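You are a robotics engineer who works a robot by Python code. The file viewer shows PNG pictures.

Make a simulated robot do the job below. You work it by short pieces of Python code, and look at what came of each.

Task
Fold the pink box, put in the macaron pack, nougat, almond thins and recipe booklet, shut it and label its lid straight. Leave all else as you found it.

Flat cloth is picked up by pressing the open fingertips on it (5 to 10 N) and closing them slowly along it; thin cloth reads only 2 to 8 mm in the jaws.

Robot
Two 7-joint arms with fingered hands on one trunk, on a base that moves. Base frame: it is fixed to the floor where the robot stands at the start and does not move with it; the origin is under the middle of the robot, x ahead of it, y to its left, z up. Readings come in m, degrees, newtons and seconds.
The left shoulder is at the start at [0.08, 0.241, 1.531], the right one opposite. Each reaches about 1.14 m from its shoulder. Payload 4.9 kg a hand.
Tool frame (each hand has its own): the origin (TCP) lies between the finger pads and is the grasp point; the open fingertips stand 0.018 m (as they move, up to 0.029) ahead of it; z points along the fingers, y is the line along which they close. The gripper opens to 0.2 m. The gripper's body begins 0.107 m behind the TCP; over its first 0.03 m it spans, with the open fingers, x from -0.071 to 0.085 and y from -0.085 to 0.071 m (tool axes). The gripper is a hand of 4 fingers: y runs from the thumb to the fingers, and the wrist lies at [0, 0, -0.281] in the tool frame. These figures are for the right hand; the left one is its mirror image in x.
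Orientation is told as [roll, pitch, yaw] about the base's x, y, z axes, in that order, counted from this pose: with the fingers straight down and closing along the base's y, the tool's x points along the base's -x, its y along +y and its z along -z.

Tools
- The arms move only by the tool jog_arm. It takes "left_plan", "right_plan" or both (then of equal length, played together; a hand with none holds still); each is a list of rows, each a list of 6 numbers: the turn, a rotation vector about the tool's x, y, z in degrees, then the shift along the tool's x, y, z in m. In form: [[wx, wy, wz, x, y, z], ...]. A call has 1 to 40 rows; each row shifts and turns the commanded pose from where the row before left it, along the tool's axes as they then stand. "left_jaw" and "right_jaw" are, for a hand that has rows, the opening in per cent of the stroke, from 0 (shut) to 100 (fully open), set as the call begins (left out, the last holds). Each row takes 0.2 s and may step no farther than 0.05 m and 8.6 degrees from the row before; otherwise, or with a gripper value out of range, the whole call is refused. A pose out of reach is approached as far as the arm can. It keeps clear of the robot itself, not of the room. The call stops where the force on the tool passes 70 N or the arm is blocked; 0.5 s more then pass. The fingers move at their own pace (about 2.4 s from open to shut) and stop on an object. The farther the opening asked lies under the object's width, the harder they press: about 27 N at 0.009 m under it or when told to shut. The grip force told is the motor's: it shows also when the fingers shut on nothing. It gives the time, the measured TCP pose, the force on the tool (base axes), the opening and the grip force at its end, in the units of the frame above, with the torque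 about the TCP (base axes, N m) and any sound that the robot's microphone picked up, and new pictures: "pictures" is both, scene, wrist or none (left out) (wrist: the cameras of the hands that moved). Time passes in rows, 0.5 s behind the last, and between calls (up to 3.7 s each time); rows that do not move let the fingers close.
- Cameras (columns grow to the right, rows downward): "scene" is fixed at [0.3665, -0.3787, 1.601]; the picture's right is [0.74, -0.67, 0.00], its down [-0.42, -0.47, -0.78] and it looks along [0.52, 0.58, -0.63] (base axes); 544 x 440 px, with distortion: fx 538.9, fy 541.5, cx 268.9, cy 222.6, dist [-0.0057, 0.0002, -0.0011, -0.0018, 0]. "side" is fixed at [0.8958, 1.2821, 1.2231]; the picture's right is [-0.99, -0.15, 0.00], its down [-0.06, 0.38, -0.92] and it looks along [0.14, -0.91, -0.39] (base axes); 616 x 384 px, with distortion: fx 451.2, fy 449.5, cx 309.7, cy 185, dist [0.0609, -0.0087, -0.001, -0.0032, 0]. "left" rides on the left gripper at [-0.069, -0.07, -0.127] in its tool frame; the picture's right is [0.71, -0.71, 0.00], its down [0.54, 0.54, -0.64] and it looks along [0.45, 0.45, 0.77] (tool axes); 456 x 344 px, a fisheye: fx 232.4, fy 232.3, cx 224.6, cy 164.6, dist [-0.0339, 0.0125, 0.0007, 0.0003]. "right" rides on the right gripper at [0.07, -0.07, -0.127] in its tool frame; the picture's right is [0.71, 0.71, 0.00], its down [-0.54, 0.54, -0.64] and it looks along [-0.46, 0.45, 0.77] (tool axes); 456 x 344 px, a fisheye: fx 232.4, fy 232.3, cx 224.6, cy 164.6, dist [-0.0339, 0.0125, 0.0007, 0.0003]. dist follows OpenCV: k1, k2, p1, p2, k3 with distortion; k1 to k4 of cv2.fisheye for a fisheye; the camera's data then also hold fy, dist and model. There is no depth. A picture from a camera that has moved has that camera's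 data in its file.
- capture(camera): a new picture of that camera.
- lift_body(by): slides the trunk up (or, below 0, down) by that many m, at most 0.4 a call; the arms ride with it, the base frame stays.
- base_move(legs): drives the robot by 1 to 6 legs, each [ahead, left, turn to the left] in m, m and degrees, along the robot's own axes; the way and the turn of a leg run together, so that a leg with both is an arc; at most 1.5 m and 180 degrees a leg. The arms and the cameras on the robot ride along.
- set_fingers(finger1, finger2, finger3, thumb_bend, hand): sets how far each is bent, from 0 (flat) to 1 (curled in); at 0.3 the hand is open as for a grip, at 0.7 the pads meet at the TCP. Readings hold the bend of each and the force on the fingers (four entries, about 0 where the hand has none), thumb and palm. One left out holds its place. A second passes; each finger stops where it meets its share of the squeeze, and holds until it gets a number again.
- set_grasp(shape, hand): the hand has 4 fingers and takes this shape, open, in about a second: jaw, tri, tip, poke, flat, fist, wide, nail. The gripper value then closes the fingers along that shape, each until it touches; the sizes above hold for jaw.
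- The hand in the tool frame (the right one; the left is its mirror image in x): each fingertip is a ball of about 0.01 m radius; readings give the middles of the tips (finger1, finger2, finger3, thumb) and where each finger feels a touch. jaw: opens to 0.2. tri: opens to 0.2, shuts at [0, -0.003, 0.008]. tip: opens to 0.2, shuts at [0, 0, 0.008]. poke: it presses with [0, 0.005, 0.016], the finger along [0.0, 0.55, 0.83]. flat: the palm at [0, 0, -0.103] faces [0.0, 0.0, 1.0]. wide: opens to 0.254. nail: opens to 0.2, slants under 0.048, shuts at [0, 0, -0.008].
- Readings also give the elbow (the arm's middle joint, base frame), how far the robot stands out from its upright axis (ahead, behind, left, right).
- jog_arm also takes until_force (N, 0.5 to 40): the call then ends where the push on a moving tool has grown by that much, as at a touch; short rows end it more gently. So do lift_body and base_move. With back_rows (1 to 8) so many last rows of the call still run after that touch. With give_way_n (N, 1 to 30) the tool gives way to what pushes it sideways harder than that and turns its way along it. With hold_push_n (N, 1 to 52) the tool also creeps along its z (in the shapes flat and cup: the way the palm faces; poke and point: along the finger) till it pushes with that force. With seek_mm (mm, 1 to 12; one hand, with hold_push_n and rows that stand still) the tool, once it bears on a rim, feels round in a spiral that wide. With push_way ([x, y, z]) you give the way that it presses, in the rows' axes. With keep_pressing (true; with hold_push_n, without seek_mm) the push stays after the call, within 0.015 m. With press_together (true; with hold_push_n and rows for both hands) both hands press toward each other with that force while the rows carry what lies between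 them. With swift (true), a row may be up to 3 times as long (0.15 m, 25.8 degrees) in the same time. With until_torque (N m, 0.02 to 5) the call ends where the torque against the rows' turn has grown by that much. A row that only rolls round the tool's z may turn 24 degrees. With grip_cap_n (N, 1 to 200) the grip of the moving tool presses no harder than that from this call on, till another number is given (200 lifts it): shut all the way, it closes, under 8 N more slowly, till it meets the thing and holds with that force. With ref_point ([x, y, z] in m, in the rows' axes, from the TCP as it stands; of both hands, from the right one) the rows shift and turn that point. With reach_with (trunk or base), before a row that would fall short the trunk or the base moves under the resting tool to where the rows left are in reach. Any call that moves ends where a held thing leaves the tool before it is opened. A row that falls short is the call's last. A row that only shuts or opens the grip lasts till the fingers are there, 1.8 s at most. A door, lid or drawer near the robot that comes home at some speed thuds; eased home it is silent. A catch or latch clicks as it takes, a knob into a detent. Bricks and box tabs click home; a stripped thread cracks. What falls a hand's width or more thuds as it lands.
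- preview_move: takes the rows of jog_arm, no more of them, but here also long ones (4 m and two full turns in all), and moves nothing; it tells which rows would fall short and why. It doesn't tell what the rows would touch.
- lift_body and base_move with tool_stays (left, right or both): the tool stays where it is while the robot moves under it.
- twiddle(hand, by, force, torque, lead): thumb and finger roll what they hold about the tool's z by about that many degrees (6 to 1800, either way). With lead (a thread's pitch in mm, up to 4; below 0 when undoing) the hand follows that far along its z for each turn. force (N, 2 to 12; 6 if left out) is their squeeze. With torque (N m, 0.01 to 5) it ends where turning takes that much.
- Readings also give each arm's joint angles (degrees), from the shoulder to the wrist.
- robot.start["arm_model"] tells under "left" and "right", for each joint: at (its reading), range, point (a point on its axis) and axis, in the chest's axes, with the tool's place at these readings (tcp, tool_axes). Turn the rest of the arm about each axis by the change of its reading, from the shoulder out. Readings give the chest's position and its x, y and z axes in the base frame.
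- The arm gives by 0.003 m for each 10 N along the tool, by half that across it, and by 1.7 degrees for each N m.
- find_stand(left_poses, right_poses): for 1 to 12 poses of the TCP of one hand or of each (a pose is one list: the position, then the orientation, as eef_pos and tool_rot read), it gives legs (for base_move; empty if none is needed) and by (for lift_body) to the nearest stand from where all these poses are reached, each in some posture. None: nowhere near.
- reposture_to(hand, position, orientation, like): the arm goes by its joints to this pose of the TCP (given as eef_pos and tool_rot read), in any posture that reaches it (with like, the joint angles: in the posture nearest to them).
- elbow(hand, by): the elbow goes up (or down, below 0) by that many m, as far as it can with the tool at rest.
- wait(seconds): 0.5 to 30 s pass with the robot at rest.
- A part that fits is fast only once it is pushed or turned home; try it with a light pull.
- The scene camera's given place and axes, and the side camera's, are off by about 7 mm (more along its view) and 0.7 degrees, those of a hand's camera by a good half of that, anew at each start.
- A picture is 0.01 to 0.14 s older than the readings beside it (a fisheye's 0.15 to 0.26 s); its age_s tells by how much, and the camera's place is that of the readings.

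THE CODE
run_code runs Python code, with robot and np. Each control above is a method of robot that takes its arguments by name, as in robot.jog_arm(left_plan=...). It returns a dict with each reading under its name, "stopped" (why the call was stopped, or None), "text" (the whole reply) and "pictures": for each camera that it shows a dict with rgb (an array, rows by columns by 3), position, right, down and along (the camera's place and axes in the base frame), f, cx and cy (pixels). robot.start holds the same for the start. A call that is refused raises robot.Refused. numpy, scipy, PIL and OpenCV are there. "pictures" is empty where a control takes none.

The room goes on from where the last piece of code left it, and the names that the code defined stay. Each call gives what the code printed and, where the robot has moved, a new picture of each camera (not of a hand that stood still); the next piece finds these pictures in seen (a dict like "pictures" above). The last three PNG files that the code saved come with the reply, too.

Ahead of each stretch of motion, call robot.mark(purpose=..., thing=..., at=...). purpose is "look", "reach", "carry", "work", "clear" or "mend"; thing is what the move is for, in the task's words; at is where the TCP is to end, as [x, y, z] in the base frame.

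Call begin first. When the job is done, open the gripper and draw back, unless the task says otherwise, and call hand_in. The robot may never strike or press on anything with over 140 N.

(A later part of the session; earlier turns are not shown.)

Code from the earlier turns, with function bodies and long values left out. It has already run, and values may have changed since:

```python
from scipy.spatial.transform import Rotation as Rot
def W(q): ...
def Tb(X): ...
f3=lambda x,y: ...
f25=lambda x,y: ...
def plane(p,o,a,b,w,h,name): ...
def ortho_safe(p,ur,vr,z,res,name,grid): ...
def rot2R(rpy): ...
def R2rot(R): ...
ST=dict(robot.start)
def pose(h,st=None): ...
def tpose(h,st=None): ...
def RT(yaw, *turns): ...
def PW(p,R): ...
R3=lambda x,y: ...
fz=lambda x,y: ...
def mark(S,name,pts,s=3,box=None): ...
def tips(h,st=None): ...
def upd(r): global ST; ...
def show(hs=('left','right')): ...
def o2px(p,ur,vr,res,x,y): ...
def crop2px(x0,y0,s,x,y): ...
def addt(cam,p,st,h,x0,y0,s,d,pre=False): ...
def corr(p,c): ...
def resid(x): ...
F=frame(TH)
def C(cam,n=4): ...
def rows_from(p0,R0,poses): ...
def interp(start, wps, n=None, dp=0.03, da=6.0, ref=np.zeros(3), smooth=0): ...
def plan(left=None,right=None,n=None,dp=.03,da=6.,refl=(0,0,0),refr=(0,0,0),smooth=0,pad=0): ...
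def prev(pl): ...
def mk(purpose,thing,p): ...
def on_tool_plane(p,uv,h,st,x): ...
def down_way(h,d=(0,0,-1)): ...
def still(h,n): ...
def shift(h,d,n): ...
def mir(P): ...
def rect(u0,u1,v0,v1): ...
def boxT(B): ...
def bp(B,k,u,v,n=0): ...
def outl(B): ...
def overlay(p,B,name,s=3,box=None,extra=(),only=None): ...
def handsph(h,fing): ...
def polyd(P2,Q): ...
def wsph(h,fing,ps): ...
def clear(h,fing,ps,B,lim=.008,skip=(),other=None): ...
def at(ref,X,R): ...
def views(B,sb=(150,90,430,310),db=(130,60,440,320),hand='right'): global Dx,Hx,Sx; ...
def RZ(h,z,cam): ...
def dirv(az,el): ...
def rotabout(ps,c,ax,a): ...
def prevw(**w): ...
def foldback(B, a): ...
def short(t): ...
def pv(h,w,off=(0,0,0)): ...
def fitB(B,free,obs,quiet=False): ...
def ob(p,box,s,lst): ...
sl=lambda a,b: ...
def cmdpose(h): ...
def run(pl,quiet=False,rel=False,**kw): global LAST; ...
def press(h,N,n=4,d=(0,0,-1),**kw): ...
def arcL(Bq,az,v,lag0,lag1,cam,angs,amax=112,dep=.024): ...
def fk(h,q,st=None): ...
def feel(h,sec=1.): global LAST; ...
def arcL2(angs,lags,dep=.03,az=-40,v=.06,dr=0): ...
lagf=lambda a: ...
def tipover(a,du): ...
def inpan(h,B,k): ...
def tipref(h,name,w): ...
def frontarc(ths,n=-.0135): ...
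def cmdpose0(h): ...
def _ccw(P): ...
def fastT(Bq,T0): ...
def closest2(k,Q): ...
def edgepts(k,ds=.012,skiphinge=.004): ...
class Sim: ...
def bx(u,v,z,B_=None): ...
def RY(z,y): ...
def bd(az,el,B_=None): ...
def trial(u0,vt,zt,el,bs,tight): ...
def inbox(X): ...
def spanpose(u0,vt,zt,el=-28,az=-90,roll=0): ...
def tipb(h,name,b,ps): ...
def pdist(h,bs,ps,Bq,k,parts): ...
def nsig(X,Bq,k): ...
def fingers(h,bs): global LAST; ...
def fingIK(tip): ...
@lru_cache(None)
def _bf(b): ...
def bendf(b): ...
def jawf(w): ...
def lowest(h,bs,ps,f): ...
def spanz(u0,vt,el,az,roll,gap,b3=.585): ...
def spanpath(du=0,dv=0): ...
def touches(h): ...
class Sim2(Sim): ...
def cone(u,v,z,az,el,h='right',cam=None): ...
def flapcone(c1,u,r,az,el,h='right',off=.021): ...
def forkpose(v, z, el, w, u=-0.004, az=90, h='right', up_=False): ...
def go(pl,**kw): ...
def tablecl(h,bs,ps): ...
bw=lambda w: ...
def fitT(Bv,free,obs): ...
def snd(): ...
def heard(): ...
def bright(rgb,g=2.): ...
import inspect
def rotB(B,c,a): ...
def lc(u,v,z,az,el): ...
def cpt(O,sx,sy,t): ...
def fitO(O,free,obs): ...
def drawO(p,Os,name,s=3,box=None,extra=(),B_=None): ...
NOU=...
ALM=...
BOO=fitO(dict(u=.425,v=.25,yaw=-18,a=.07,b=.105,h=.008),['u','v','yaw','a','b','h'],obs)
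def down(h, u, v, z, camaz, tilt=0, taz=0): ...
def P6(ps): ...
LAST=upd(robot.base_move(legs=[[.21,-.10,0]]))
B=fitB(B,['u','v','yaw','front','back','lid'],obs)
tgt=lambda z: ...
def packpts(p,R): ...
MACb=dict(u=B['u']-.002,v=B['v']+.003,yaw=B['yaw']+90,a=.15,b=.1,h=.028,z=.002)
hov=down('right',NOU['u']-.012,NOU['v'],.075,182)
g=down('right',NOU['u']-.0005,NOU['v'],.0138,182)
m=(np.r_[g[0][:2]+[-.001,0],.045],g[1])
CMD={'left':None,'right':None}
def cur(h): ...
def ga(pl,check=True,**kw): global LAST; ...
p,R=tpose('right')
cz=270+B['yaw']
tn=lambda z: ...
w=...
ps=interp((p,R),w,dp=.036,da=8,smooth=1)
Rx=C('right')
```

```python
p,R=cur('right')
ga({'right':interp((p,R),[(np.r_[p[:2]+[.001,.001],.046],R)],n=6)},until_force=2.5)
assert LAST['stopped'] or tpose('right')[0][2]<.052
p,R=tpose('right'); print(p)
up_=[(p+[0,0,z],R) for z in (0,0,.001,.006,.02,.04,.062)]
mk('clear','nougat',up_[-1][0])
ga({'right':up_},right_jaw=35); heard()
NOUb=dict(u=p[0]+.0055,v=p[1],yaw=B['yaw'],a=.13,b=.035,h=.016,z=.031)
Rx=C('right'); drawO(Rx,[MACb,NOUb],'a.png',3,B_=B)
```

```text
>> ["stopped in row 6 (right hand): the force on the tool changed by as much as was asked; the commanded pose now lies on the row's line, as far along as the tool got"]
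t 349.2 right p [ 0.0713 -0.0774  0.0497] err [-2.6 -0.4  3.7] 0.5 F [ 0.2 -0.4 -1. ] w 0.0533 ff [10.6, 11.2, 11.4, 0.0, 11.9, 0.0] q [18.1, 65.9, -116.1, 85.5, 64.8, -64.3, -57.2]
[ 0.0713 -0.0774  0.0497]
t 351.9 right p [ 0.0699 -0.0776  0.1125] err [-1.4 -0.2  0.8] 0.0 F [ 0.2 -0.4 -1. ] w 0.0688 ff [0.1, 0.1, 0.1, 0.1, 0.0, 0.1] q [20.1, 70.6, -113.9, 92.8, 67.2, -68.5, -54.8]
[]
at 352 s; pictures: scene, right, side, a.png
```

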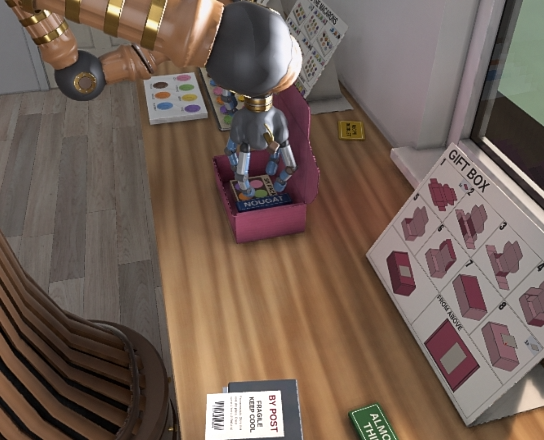

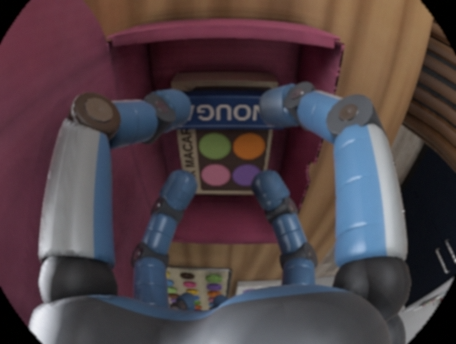

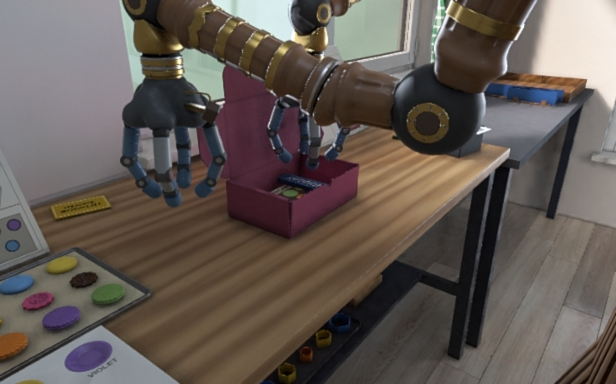

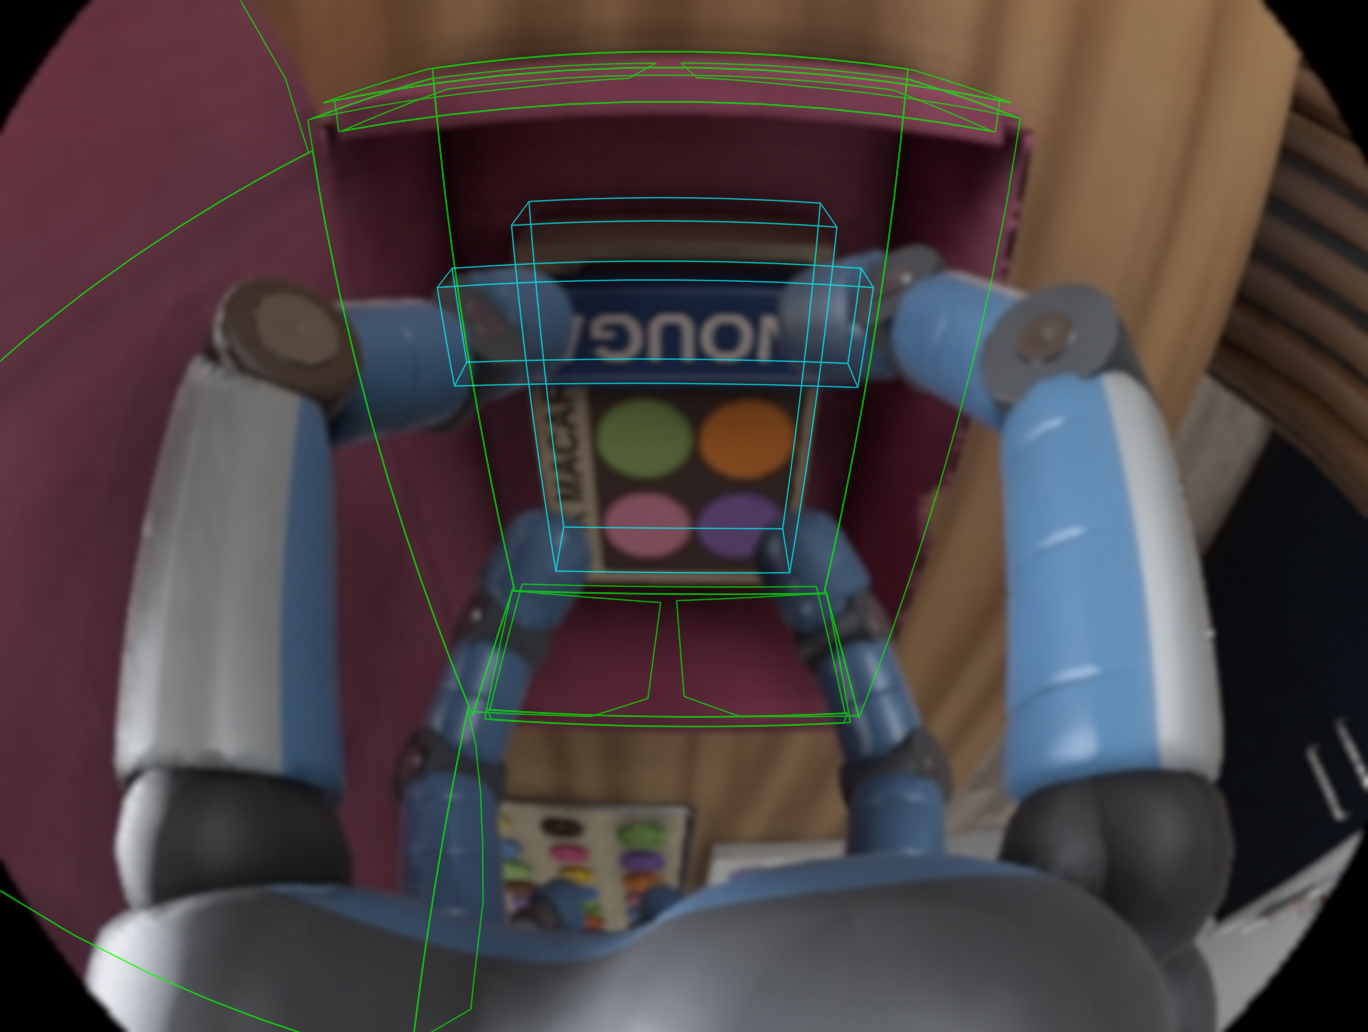

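```python
_ga=inspect.getsource(ga).replace("ST.get(h+'_mean force',ST[h+'_force'])","(LAST.get(h+'_mean force') or ST[h+'_force'])"); exec(_ga)
cz=180+ALM['yaw']; ta=lambda z:down('right',ALM['u']+.0003,ALM['v'],z,cz)
w=[down('right',.05,-.13,.125,268),down('right',.06,-.30,.135,240),down('right',.11,-.55,.12,198),ta(.075),ta(.04)]
ps=interp(cur('right'),w,dp=.042,da=8,smooth=1)+[ta(.028),ta(.02),ta(.015),ta(.0135),ta(.0135)]
for q in ps: 
    c=clear('right',[jawf(.102)]*4,q,B,.01)
    if c: print(q[0].round(3),c)
mk('reach','almond thins',ps[-1][0])
ga({'right':ps},right_jaw=51); heard()
Rx=C('right'); drawO(Rx,[ALM],'a.png',3)
```

```text
[ 0.124 -0.671  0.028] ['f12-table 9', 'f22-table 9', 'f32-table 9', 'th2-table 9']
[ 0.124 -0.671  0.023] ['f12-table 4', 'f22-table 4', 'f32-table 4', 'th2-table 4']
[ 0.124 -0.671  0.022] ['f12-table 2', 'f22-table 2', 'f32-table 2', 'th2-table 2']
[ 0.124 -0.671  0.022] ['f12-table 2', 'f22-table 2', 'f32-table 2', 'th2-table 2']
t 356.9 right p [ 0.1231 -0.6708  0.0214] err [-0.4  0.5 -0.1] 0.4 F [-0.9  0.6 -0.7] w 0.1005 ff [0.0, 0.1, 0.0, 0.0, 0.1, 0.1] q [64.9, 65.6, -114.1, 64.6, 75.5, -59.2, -40.7]
[]
at 357 s; pictures: scene, right, side, a.png
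```

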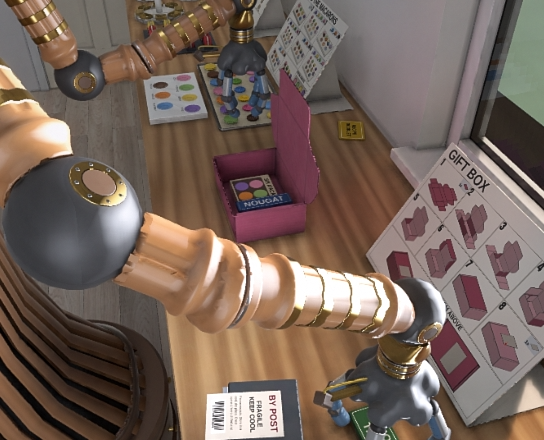

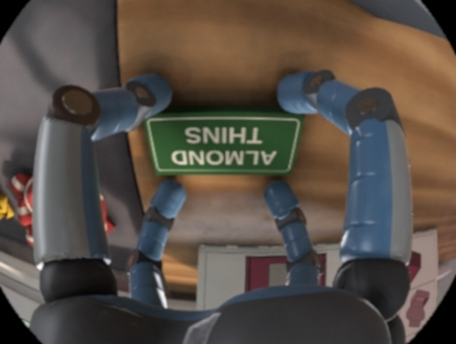

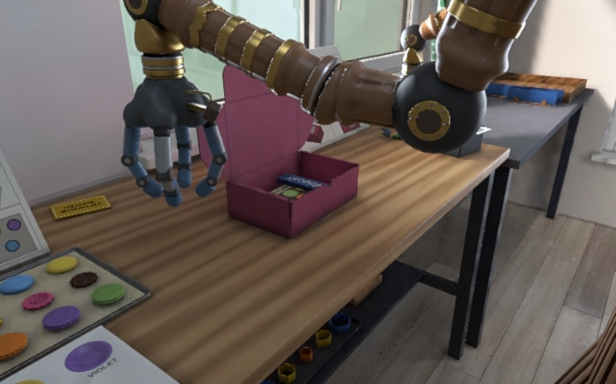

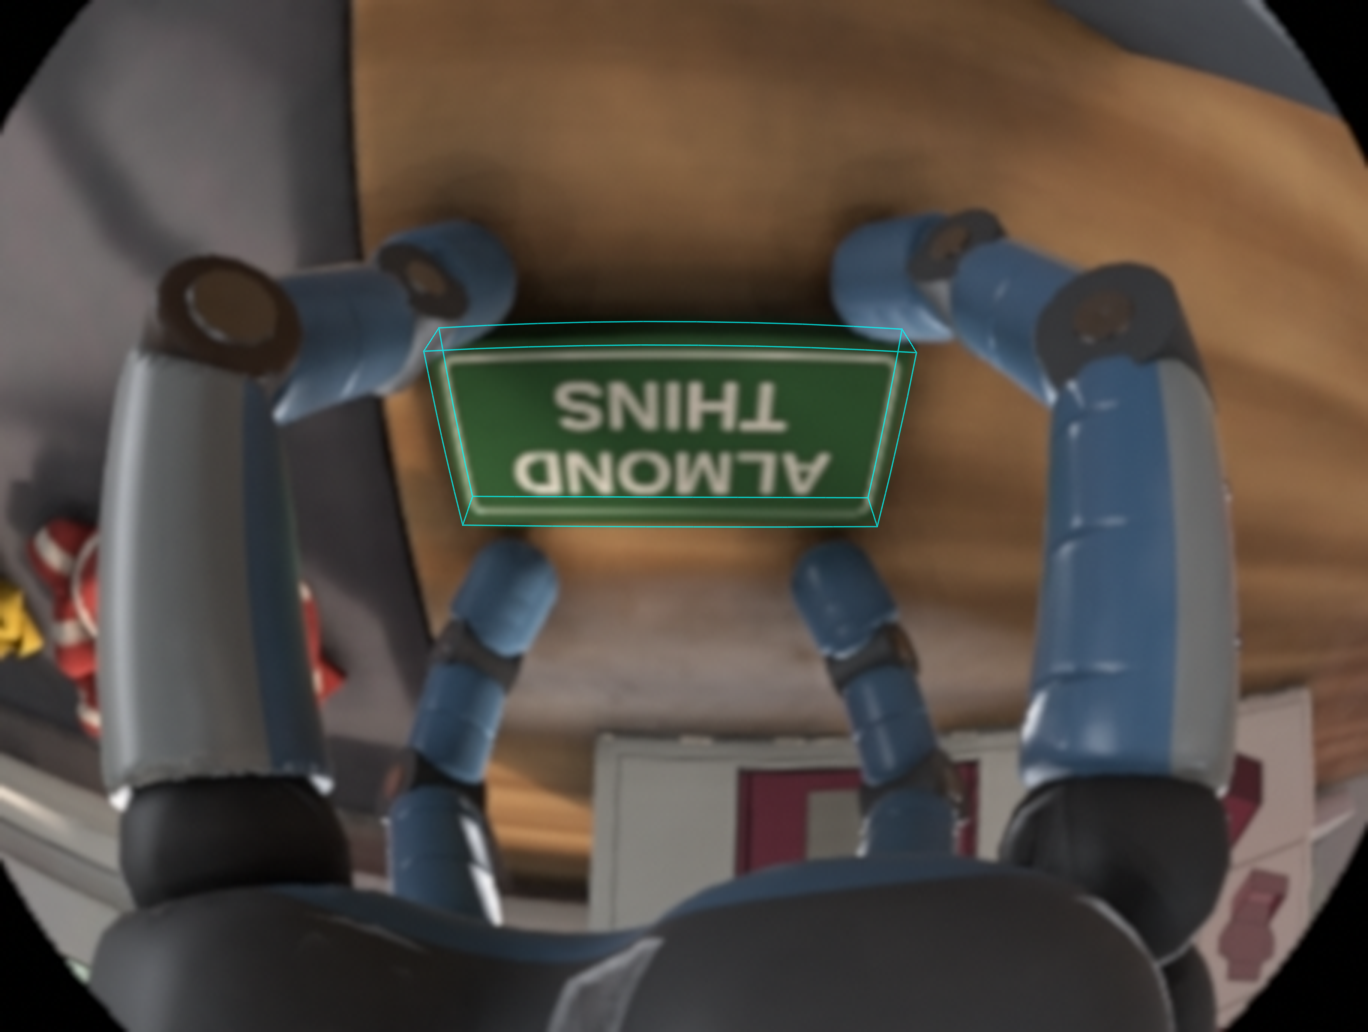

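```python
p,R=cur('right')
ga({'right':[(p+[0,0,-.0008*min(i+1,2)],R) for i in range(5)]},right_jaw=28,grip_cap_n=10); print(ST['right_fingertips'],ST['right_touch'])
Rx=C('right'); drawO(Rx,[ALM],'a.png',3)
```

```text
t 358.8 right p [ 0.1247 -0.6723  0.0246] err [ 1.2 -1.   4.7] 0.4 F [ 0.6 -0.5  9.5] w 0.0747 ff [6.5, 5.2, 6.8, 0.1, 6.4, 0.0] q [64.7, 65.8, -114.0, 64.4, 75.5, -59.4, -40.8]
[[0.0439, -0.0029, 0.0069], [-0.0019, 0.042, 0.0054], [-0.0444, 0.003, 0.0076], [0.0, -0.0412, 0.0053]] [[0.0416, 0.0026, 0.0159], [0.0017, 0.0411, 0.0147], [-0.041, -0.0021, 0.0159], [-0.0027, -0.0402, 0.0142]]
at 359 s; pictures: scene, right, side, a.png
```

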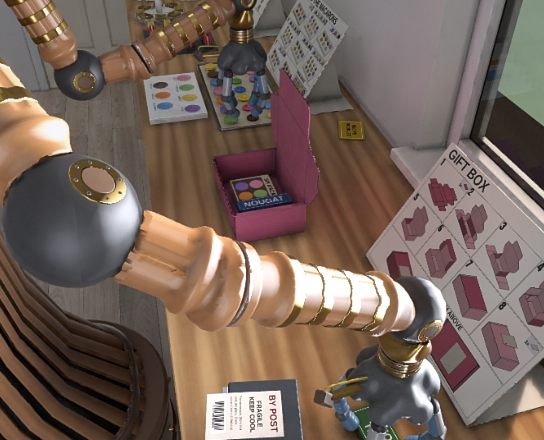

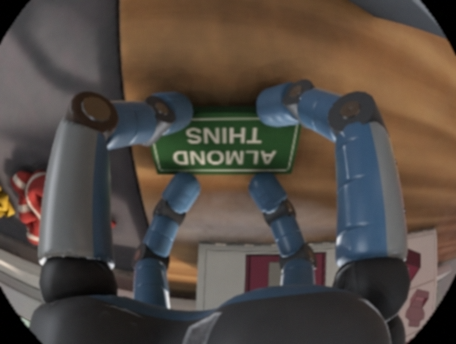

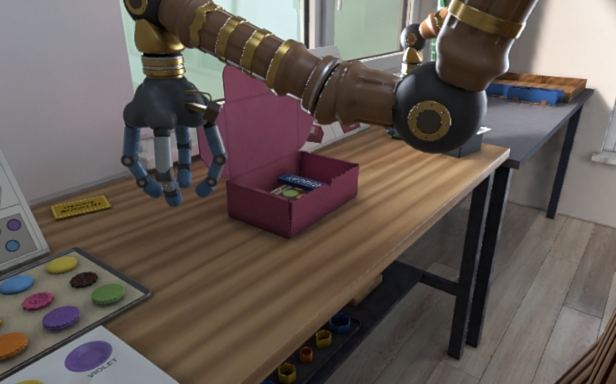

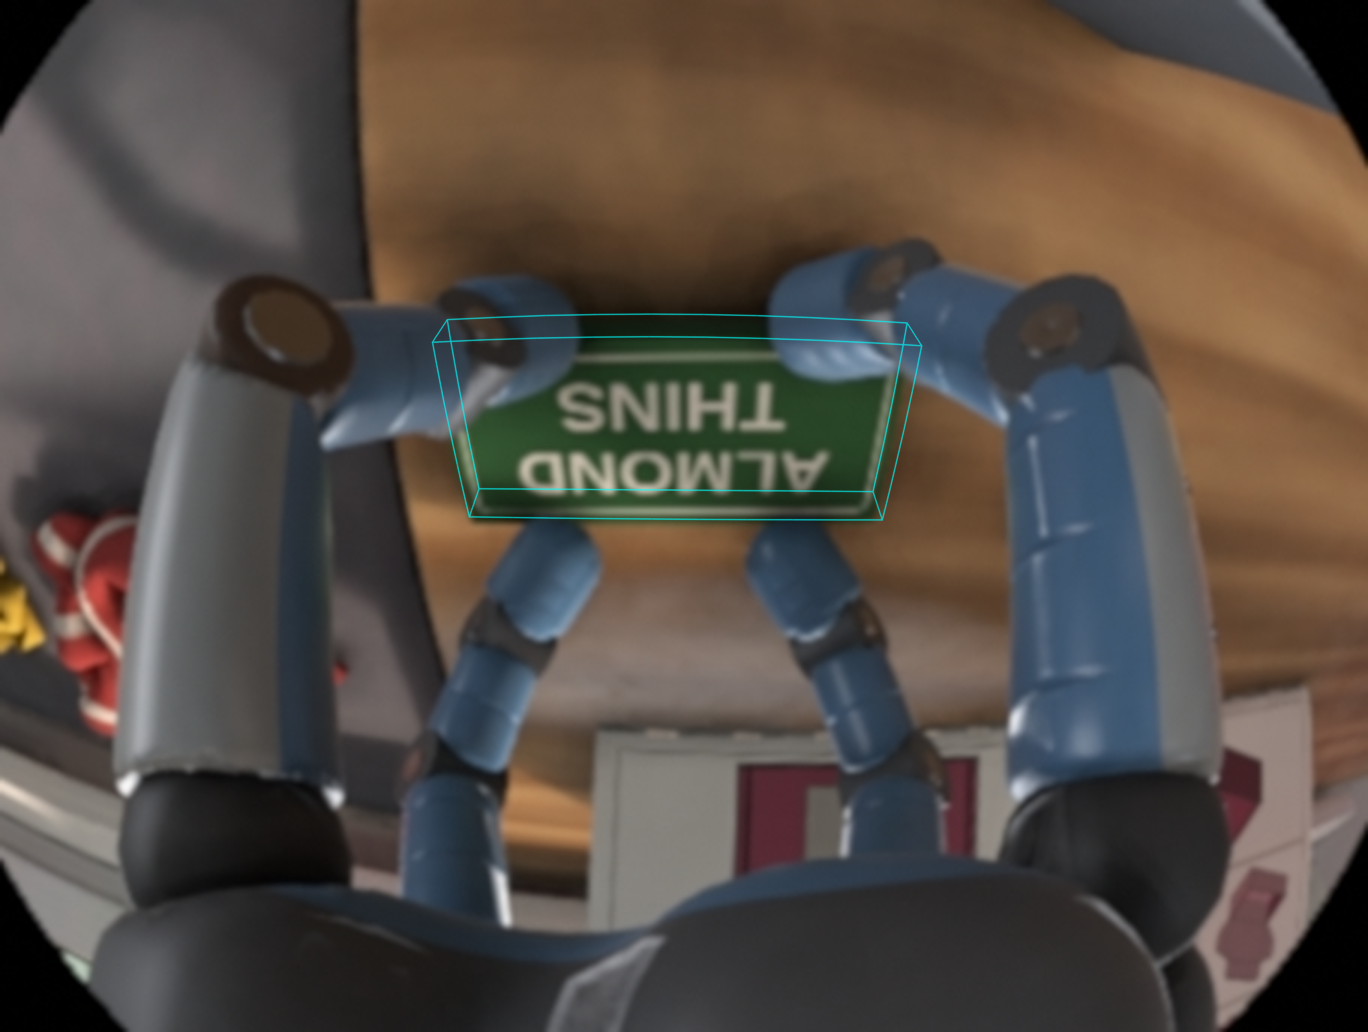

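```python
p,R=cur('right'); mk('mend','almond thins',p)
ga({'right':[(p+[0,0,z],R) for z in (0,0,-.001,-.0025,-.004,-.004,-.004)]},right_jaw=46.5); print(ST['right_fingertips'],ST['right_touch'])
Rx=C('right'); drawO(Rx,[ALM],'a.png',3)
```

```text
t 362.1 right p [ 0.1242 -0.6727  0.0187] err [ 0.7 -1.4  2.8] 0.0 F [-0.9  0.2  5.3] w 0.0934 ff [0.1, 3.1, 2.9, 0.0, 0.1, 0.0] q [64.6, 65.1, -113.7, 63.6, 75.4, -58.9, -41.4]
[[0.0557, -0.0003, 0.0071], [0.0002, 0.0558, 0.0083], [-0.0552, -0.0004, 0.0085], [0.0, -0.0566, 0.0079]] [None, [-0.0013, 0.0555, 0.0196], [-0.0547, 0.0008, 0.0197], None]
at 362 s; pictures: scene, right, side, a.png
```

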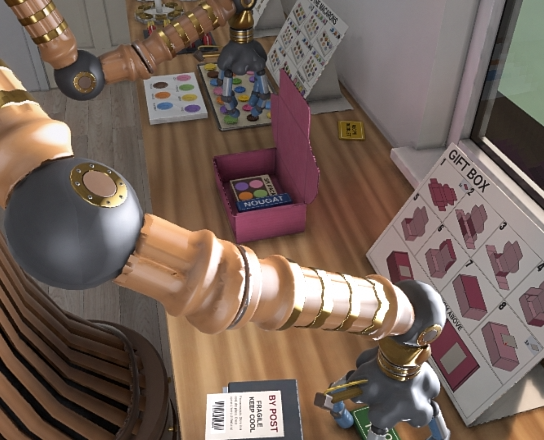

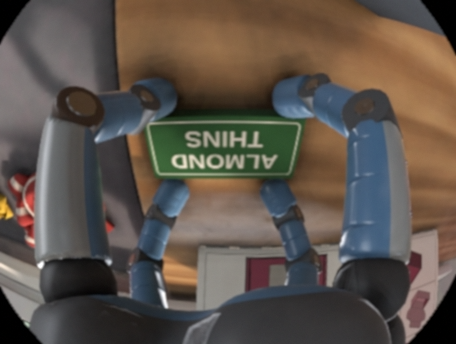

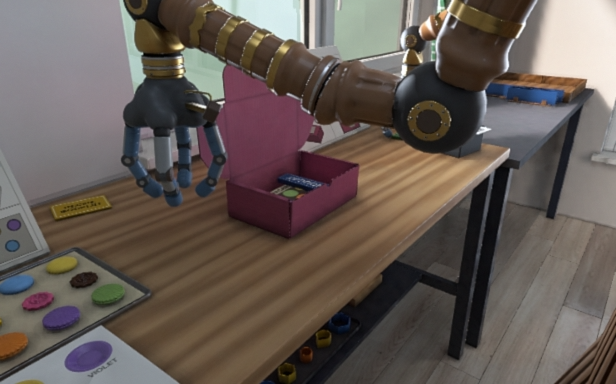

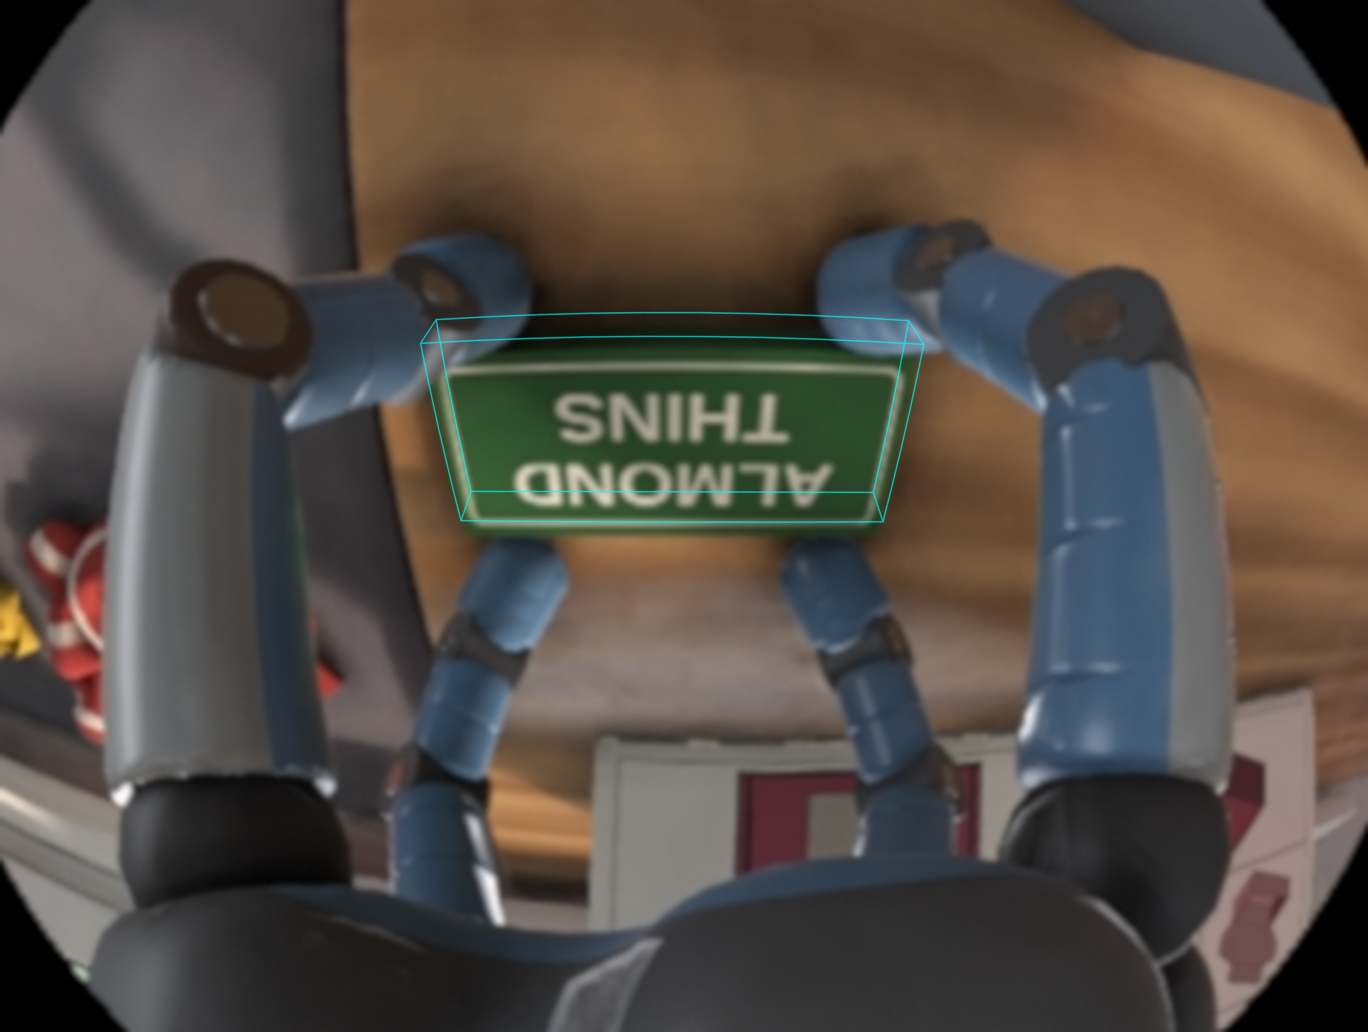

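```python
p,R=cur('right')
ga({'right':[(p+[.001*min(i+1,2),0,-.0005*min(i+1,2)],R) for i in range(6)]},right_jaw=35,grip_cap_n=7); print(ST['right_fingertips'],ST['right_touch'],ST['right_finger_force'])
Rx=C('right'); drawO(Rx,[ALM],'a.png',3)
```

```text
t 363.6 right p [ 0.1258 -0.6726  0.0186] err [ 0.3 -1.3  3.7] 0.1 F [ 0.1 -0.5  7.2] w 0.0827 ff [5.3, 6.2, 6.6, 0.1, 5.5, 0.0] q [64.2, 65.1, -113.6, 63.1, 75.4, -59.0, -41.5]
[[0.049, -0.001, 0.0067], [-0.0022, 0.0494, 0.0076], [-0.0493, 0.0007, 0.0071], [0.0004, -0.0503, 0.0083]] [[0.0438, 0.0029, 0.0099], [0.0039, 0.0449, 0.0121], [-0.0454, -0.003, 0.0104], [-0.0037, -0.046, 0.0097]] 7.6
at 364 s; pictures: scene, right, side, a.png
```

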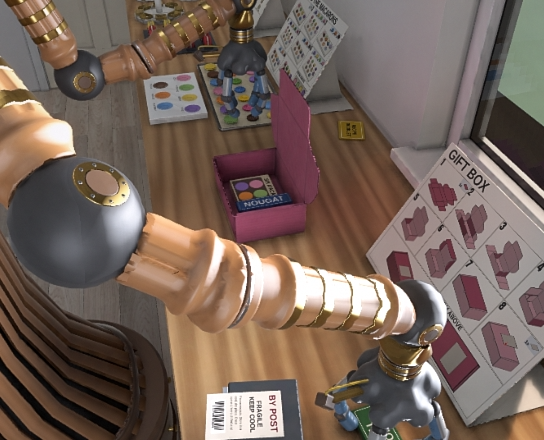

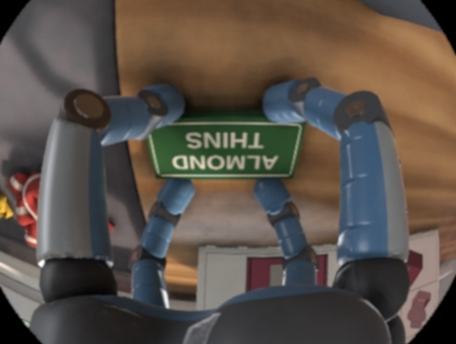

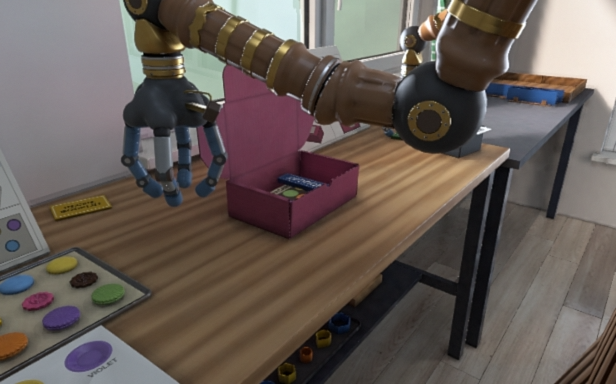

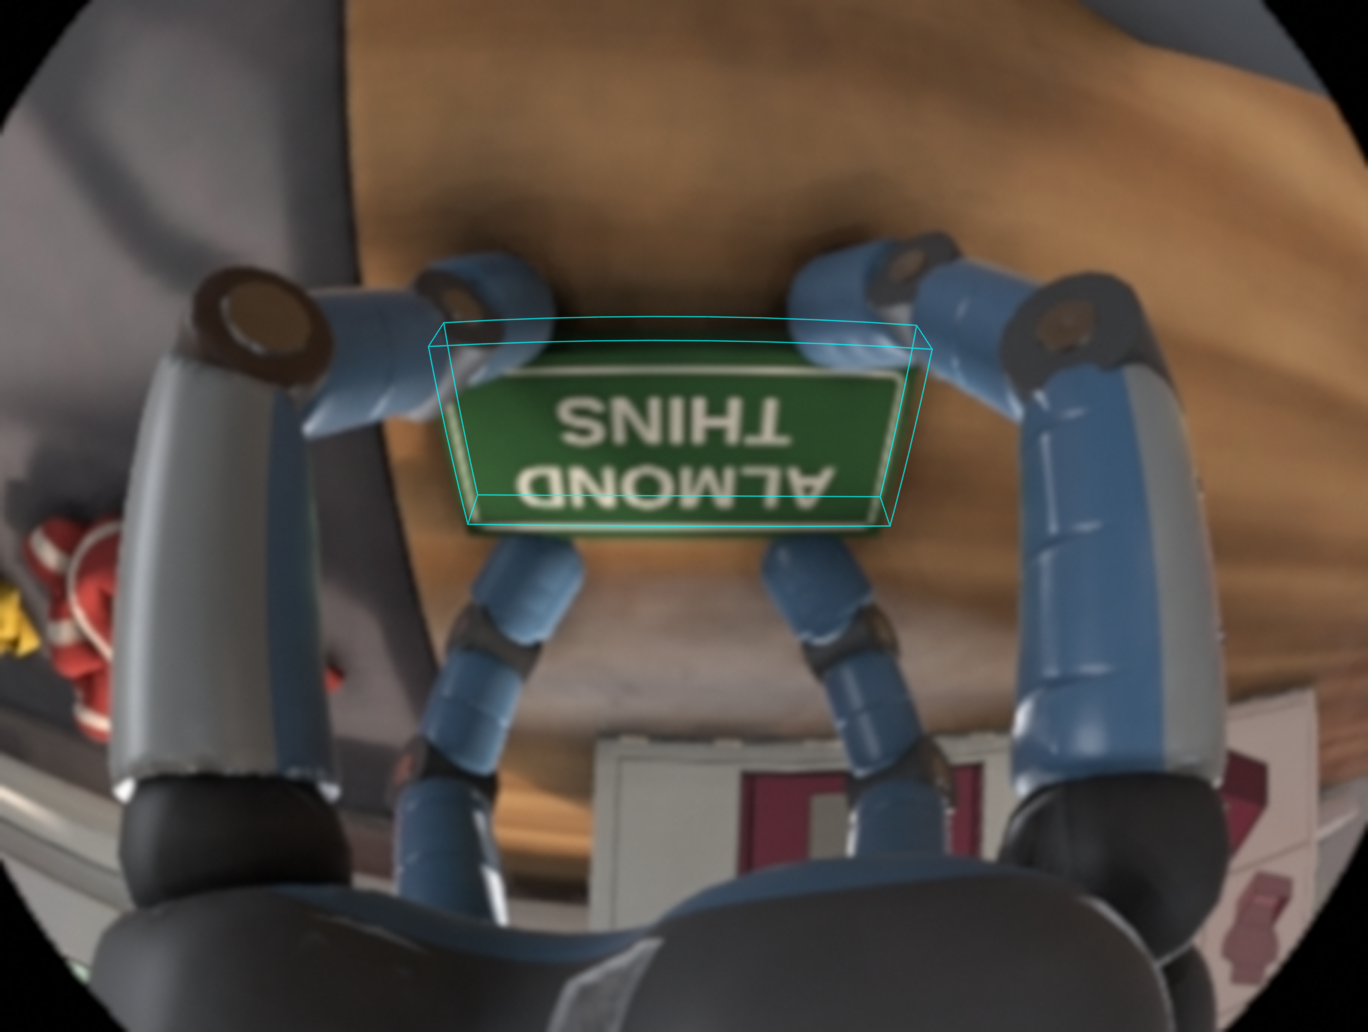

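```python
p,R=cur('right'); cz=270+B['yaw']; tt=lambda z:down('right',*bx(.002,.036,0)[:2],z,cz)
mk('carry','almond thins',tt(.043)[0])
ga({'right':[(p+[0,0,z],R) for z in (.002,.005,.009,.014,.02,.02,.02)]}); print(ST['right_fingertips'],ST['right_touch'],ST['right_finger_force'])
Rx=C('right'); drawO(Rx,[ALM],'a.png',3)
```

```text
t 365.0 right p [ 0.1252 -0.6727  0.0352] err [-0.3 -1.4  0.3] 0.4 F [-0.1  0.1 -0.1] w 0.0831 ff [5.5, 5.6, 5.9, 0.0, 5.8, 0.0] q [65.4, 66.3, -113.2, 66.0, 75.2, -60.5, -40.3]
[[0.049, -0.001, 0.0067], [-0.0022, 0.0494, 0.0076], [-0.0489, -0.0005, 0.0072], [0.0007, -0.05, 0.0068]] [[0.0443, 0.005, 0.0079], [0.0054, 0.0431, 0.0083], [-0.0442, -0.005, 0.0077], [-0.005, -0.0438, 0.0079]] 6.9
at 365 s; pictures: scene, right, side, a.png
```

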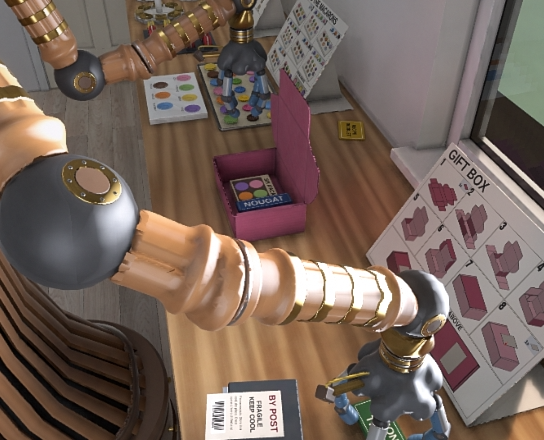

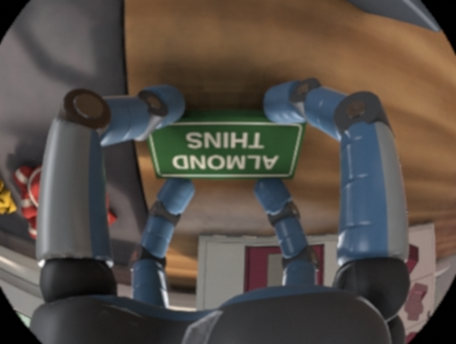

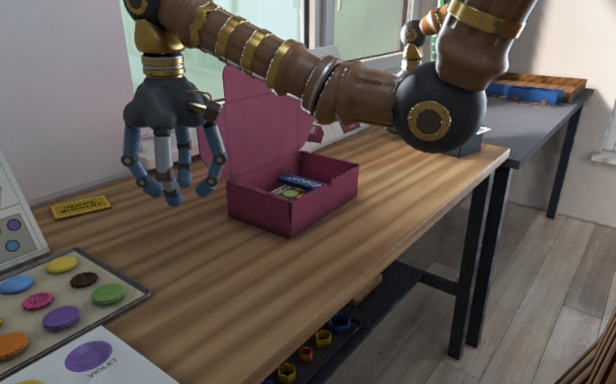

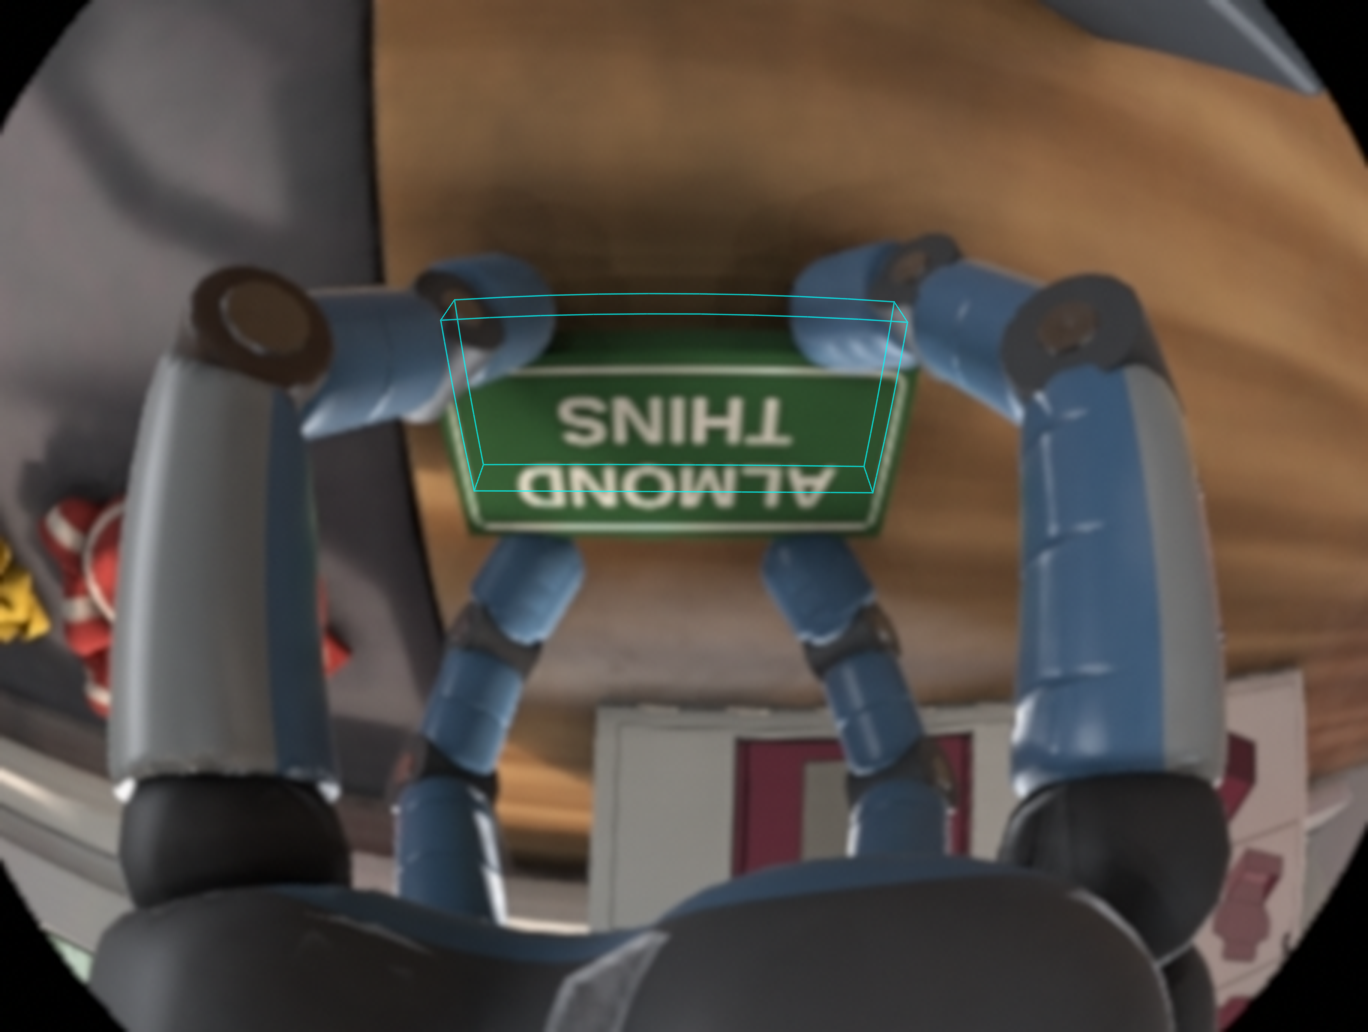

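```python
p,R=cur('right')
w=[down('right',.12,-.64,.075,190),down('right',.09,-.42,.125,222),down('right',.055,-.22,.125,255),down('right',*bx(-.012,-.04,0)[:2],.122,cz-3),down('right',*bx(-.002,.025,0)[:2],.11,cz),tt(.09),tt(.058)]
ps=interp((p,R),w,dp=.036,da=8,smooth=1)
for q in ps:
    c=clear('right',[bendf(.54)]*4,q,B,.006,other=('left',[jawf(.05)]*4,tpose('left')))
    if c: print(q[0].round(3),c)
ga({'right':ps}); print(ST['right_touch'])
p,R=cur('right')
ga({'right':interp((p,R),[(np.r_[p[:2],.045],R)],n=5)},until_force=2.5)
Rx=C('right'); drawO(Rx,[MACb,NOUb],'a.png',3,B_=B)
```

```text
t 370.3 right p [ 0.0721 -0.0002  0.067 ] err [-1.3 -0.2  1. ] 0.3 F [ 1.2  0.2 -1.7] w 0.0829 ff [6.8, 6.7, 6.4, 0.0, 6.5, 0.1] q [9.2, 64.7, -110.3, 79.4, 66.9, -67.0, -56.3]
[[0.0441, 0.0053, 0.0087], [0.0049, 0.0445, 0.0079], [-0.0442, -0.0054, 0.0072], [-0.0051, -0.0452, 0.0079]]
>> ["stopped in row 5 (right hand): the force on the tool changed by as much as was asked; the commanded pose now lies on the row's line, as far along as the tool got"]
t 372.0 right p [0.0727 0.0002 0.0499] err [-0.7  0.2  4.9] 0.3 F [-0.5  0.7  0.2] w 0.083 ff [7.5, 7.0, 6.8, 0.1, 6.8, 0.1] q [8.5, 63.3, -110.3, 77.1, 66.3, -66.1, -57.3]
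at 372 s; pictures: scene, right, side, a.png
```

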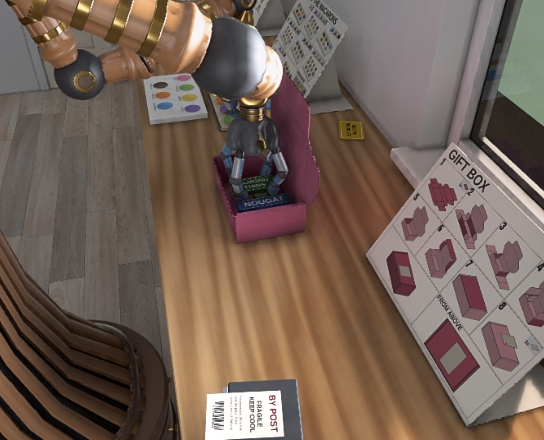

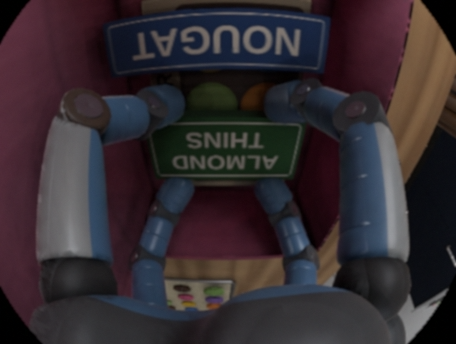

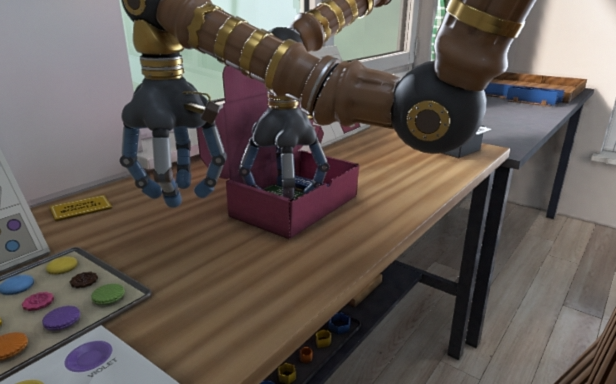

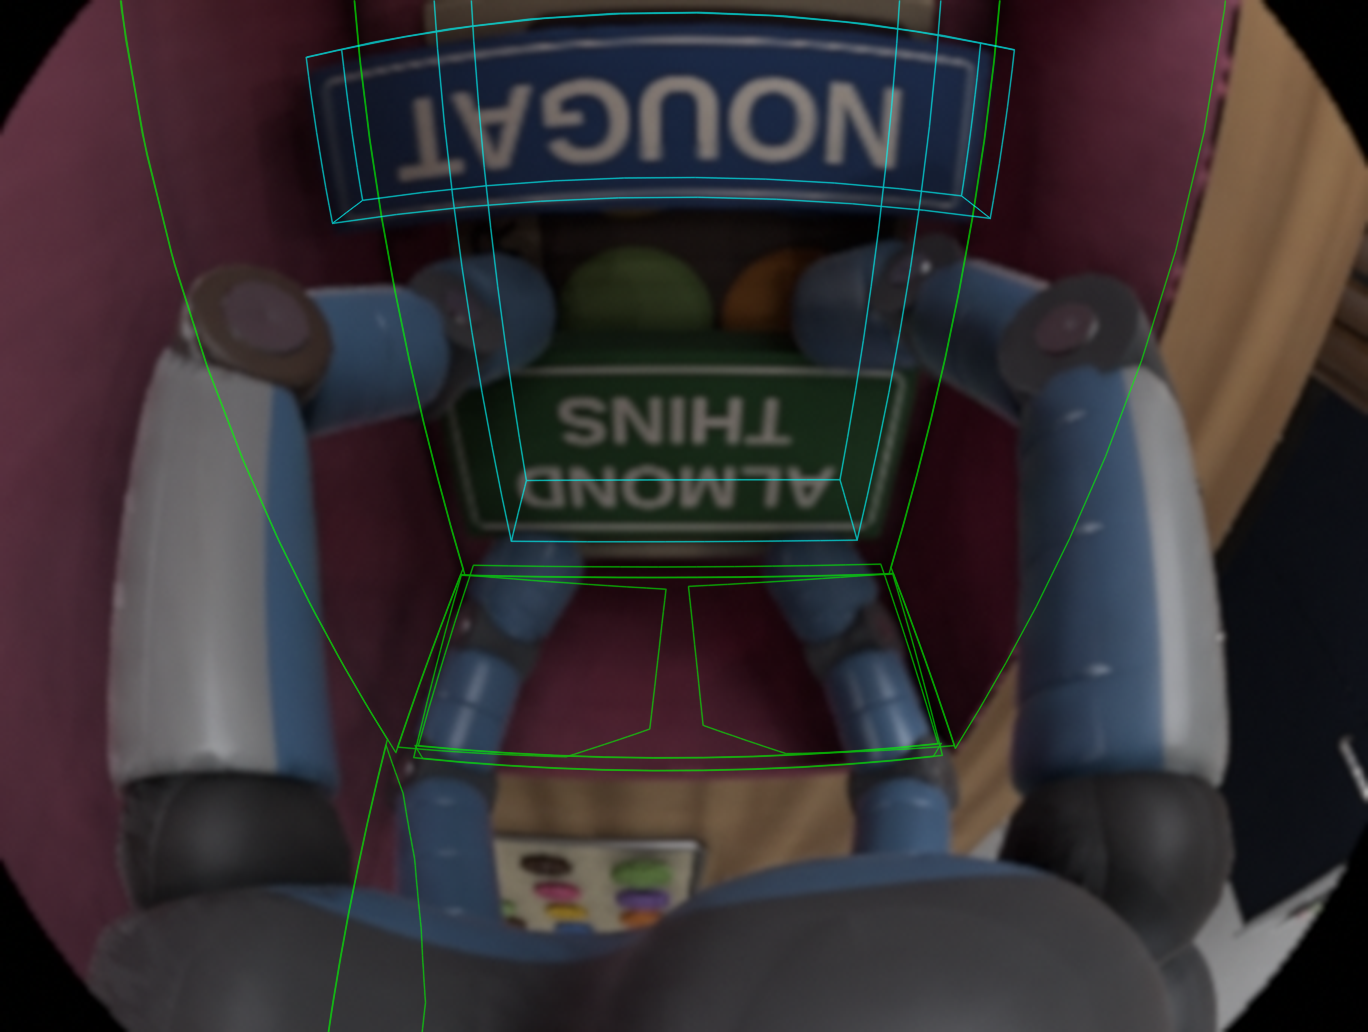

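```python
p,R=tpose('right'); ALMb=dict(u=p[0],v=p[1],yaw=B['yaw'],a=.11,b=.053,h=.012,z=.031)
up_=[(p+[0,0,z],R) for z in (0,0,.001,.006,.02,.04,.062)]
wr=[down('right',.05,-.05,.135,268),down('right',.03,-.24,.2,240)]
psr=up_+interp(up_[-1],wr,dp=.04,da=8,smooth=1)
hl=down('left',.31,.25,.10,170,28,-10)
psl=interp(tpose('left'),[down('left',.2,.255,.125,173,12,-10),hl],n=len(psr))
for a,b in zip(psl,psr):
    c=clear('left',[jawf(.04)]*4,a,B,.01)+['R'+x for x in clear('right',[jawf(.094)]*4,b,B,.005)]
    if c: print(a[0].round(3),b[0].round(3),c)
mk('reach','recipe booklet',[.468,.243,.02])
ga({'left':psl,'right':psr},right_jaw=47,left_jaw=4); heard()
Lx=C('left'); drawO(Lx,[BOO],'a.png',3,extra=[[.505,v,0] for v in (.15,.2,.25,.3,.35)]); drawO(C('scene'),[MACb,NOUb,ALMb],'b.png',6,(200,55,380,250),B_=B)
```

```text
t 375.8 left p [0.3061 0.2462 0.1075] err [-0.2 -4.5  0.4] 0.3 F [0.1 0.4 0.8] w 0.0082 ff [0.0, 0.1, 0.0, 0.0, 0.0, 0.1] q [-3.1, 23.4, 21.5, 77.5, 5.0, -74.6, -74.2]
t 375.8 right p [ 0.0303 -0.2408  0.2093] err [ 0.3 -0.8  1.3] 0.4 F [-0.3  0.3  0.1] w 0.0933 ff [0.0, 0.1, 0.0, 0.1, 0.0, 0.0] q [45.4, 75.1, -112.1, 115.8, 66.2, -77.9, -29.0]
[]
at 376 s; pictures: scene, right, left, side, a.png, b.png
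```

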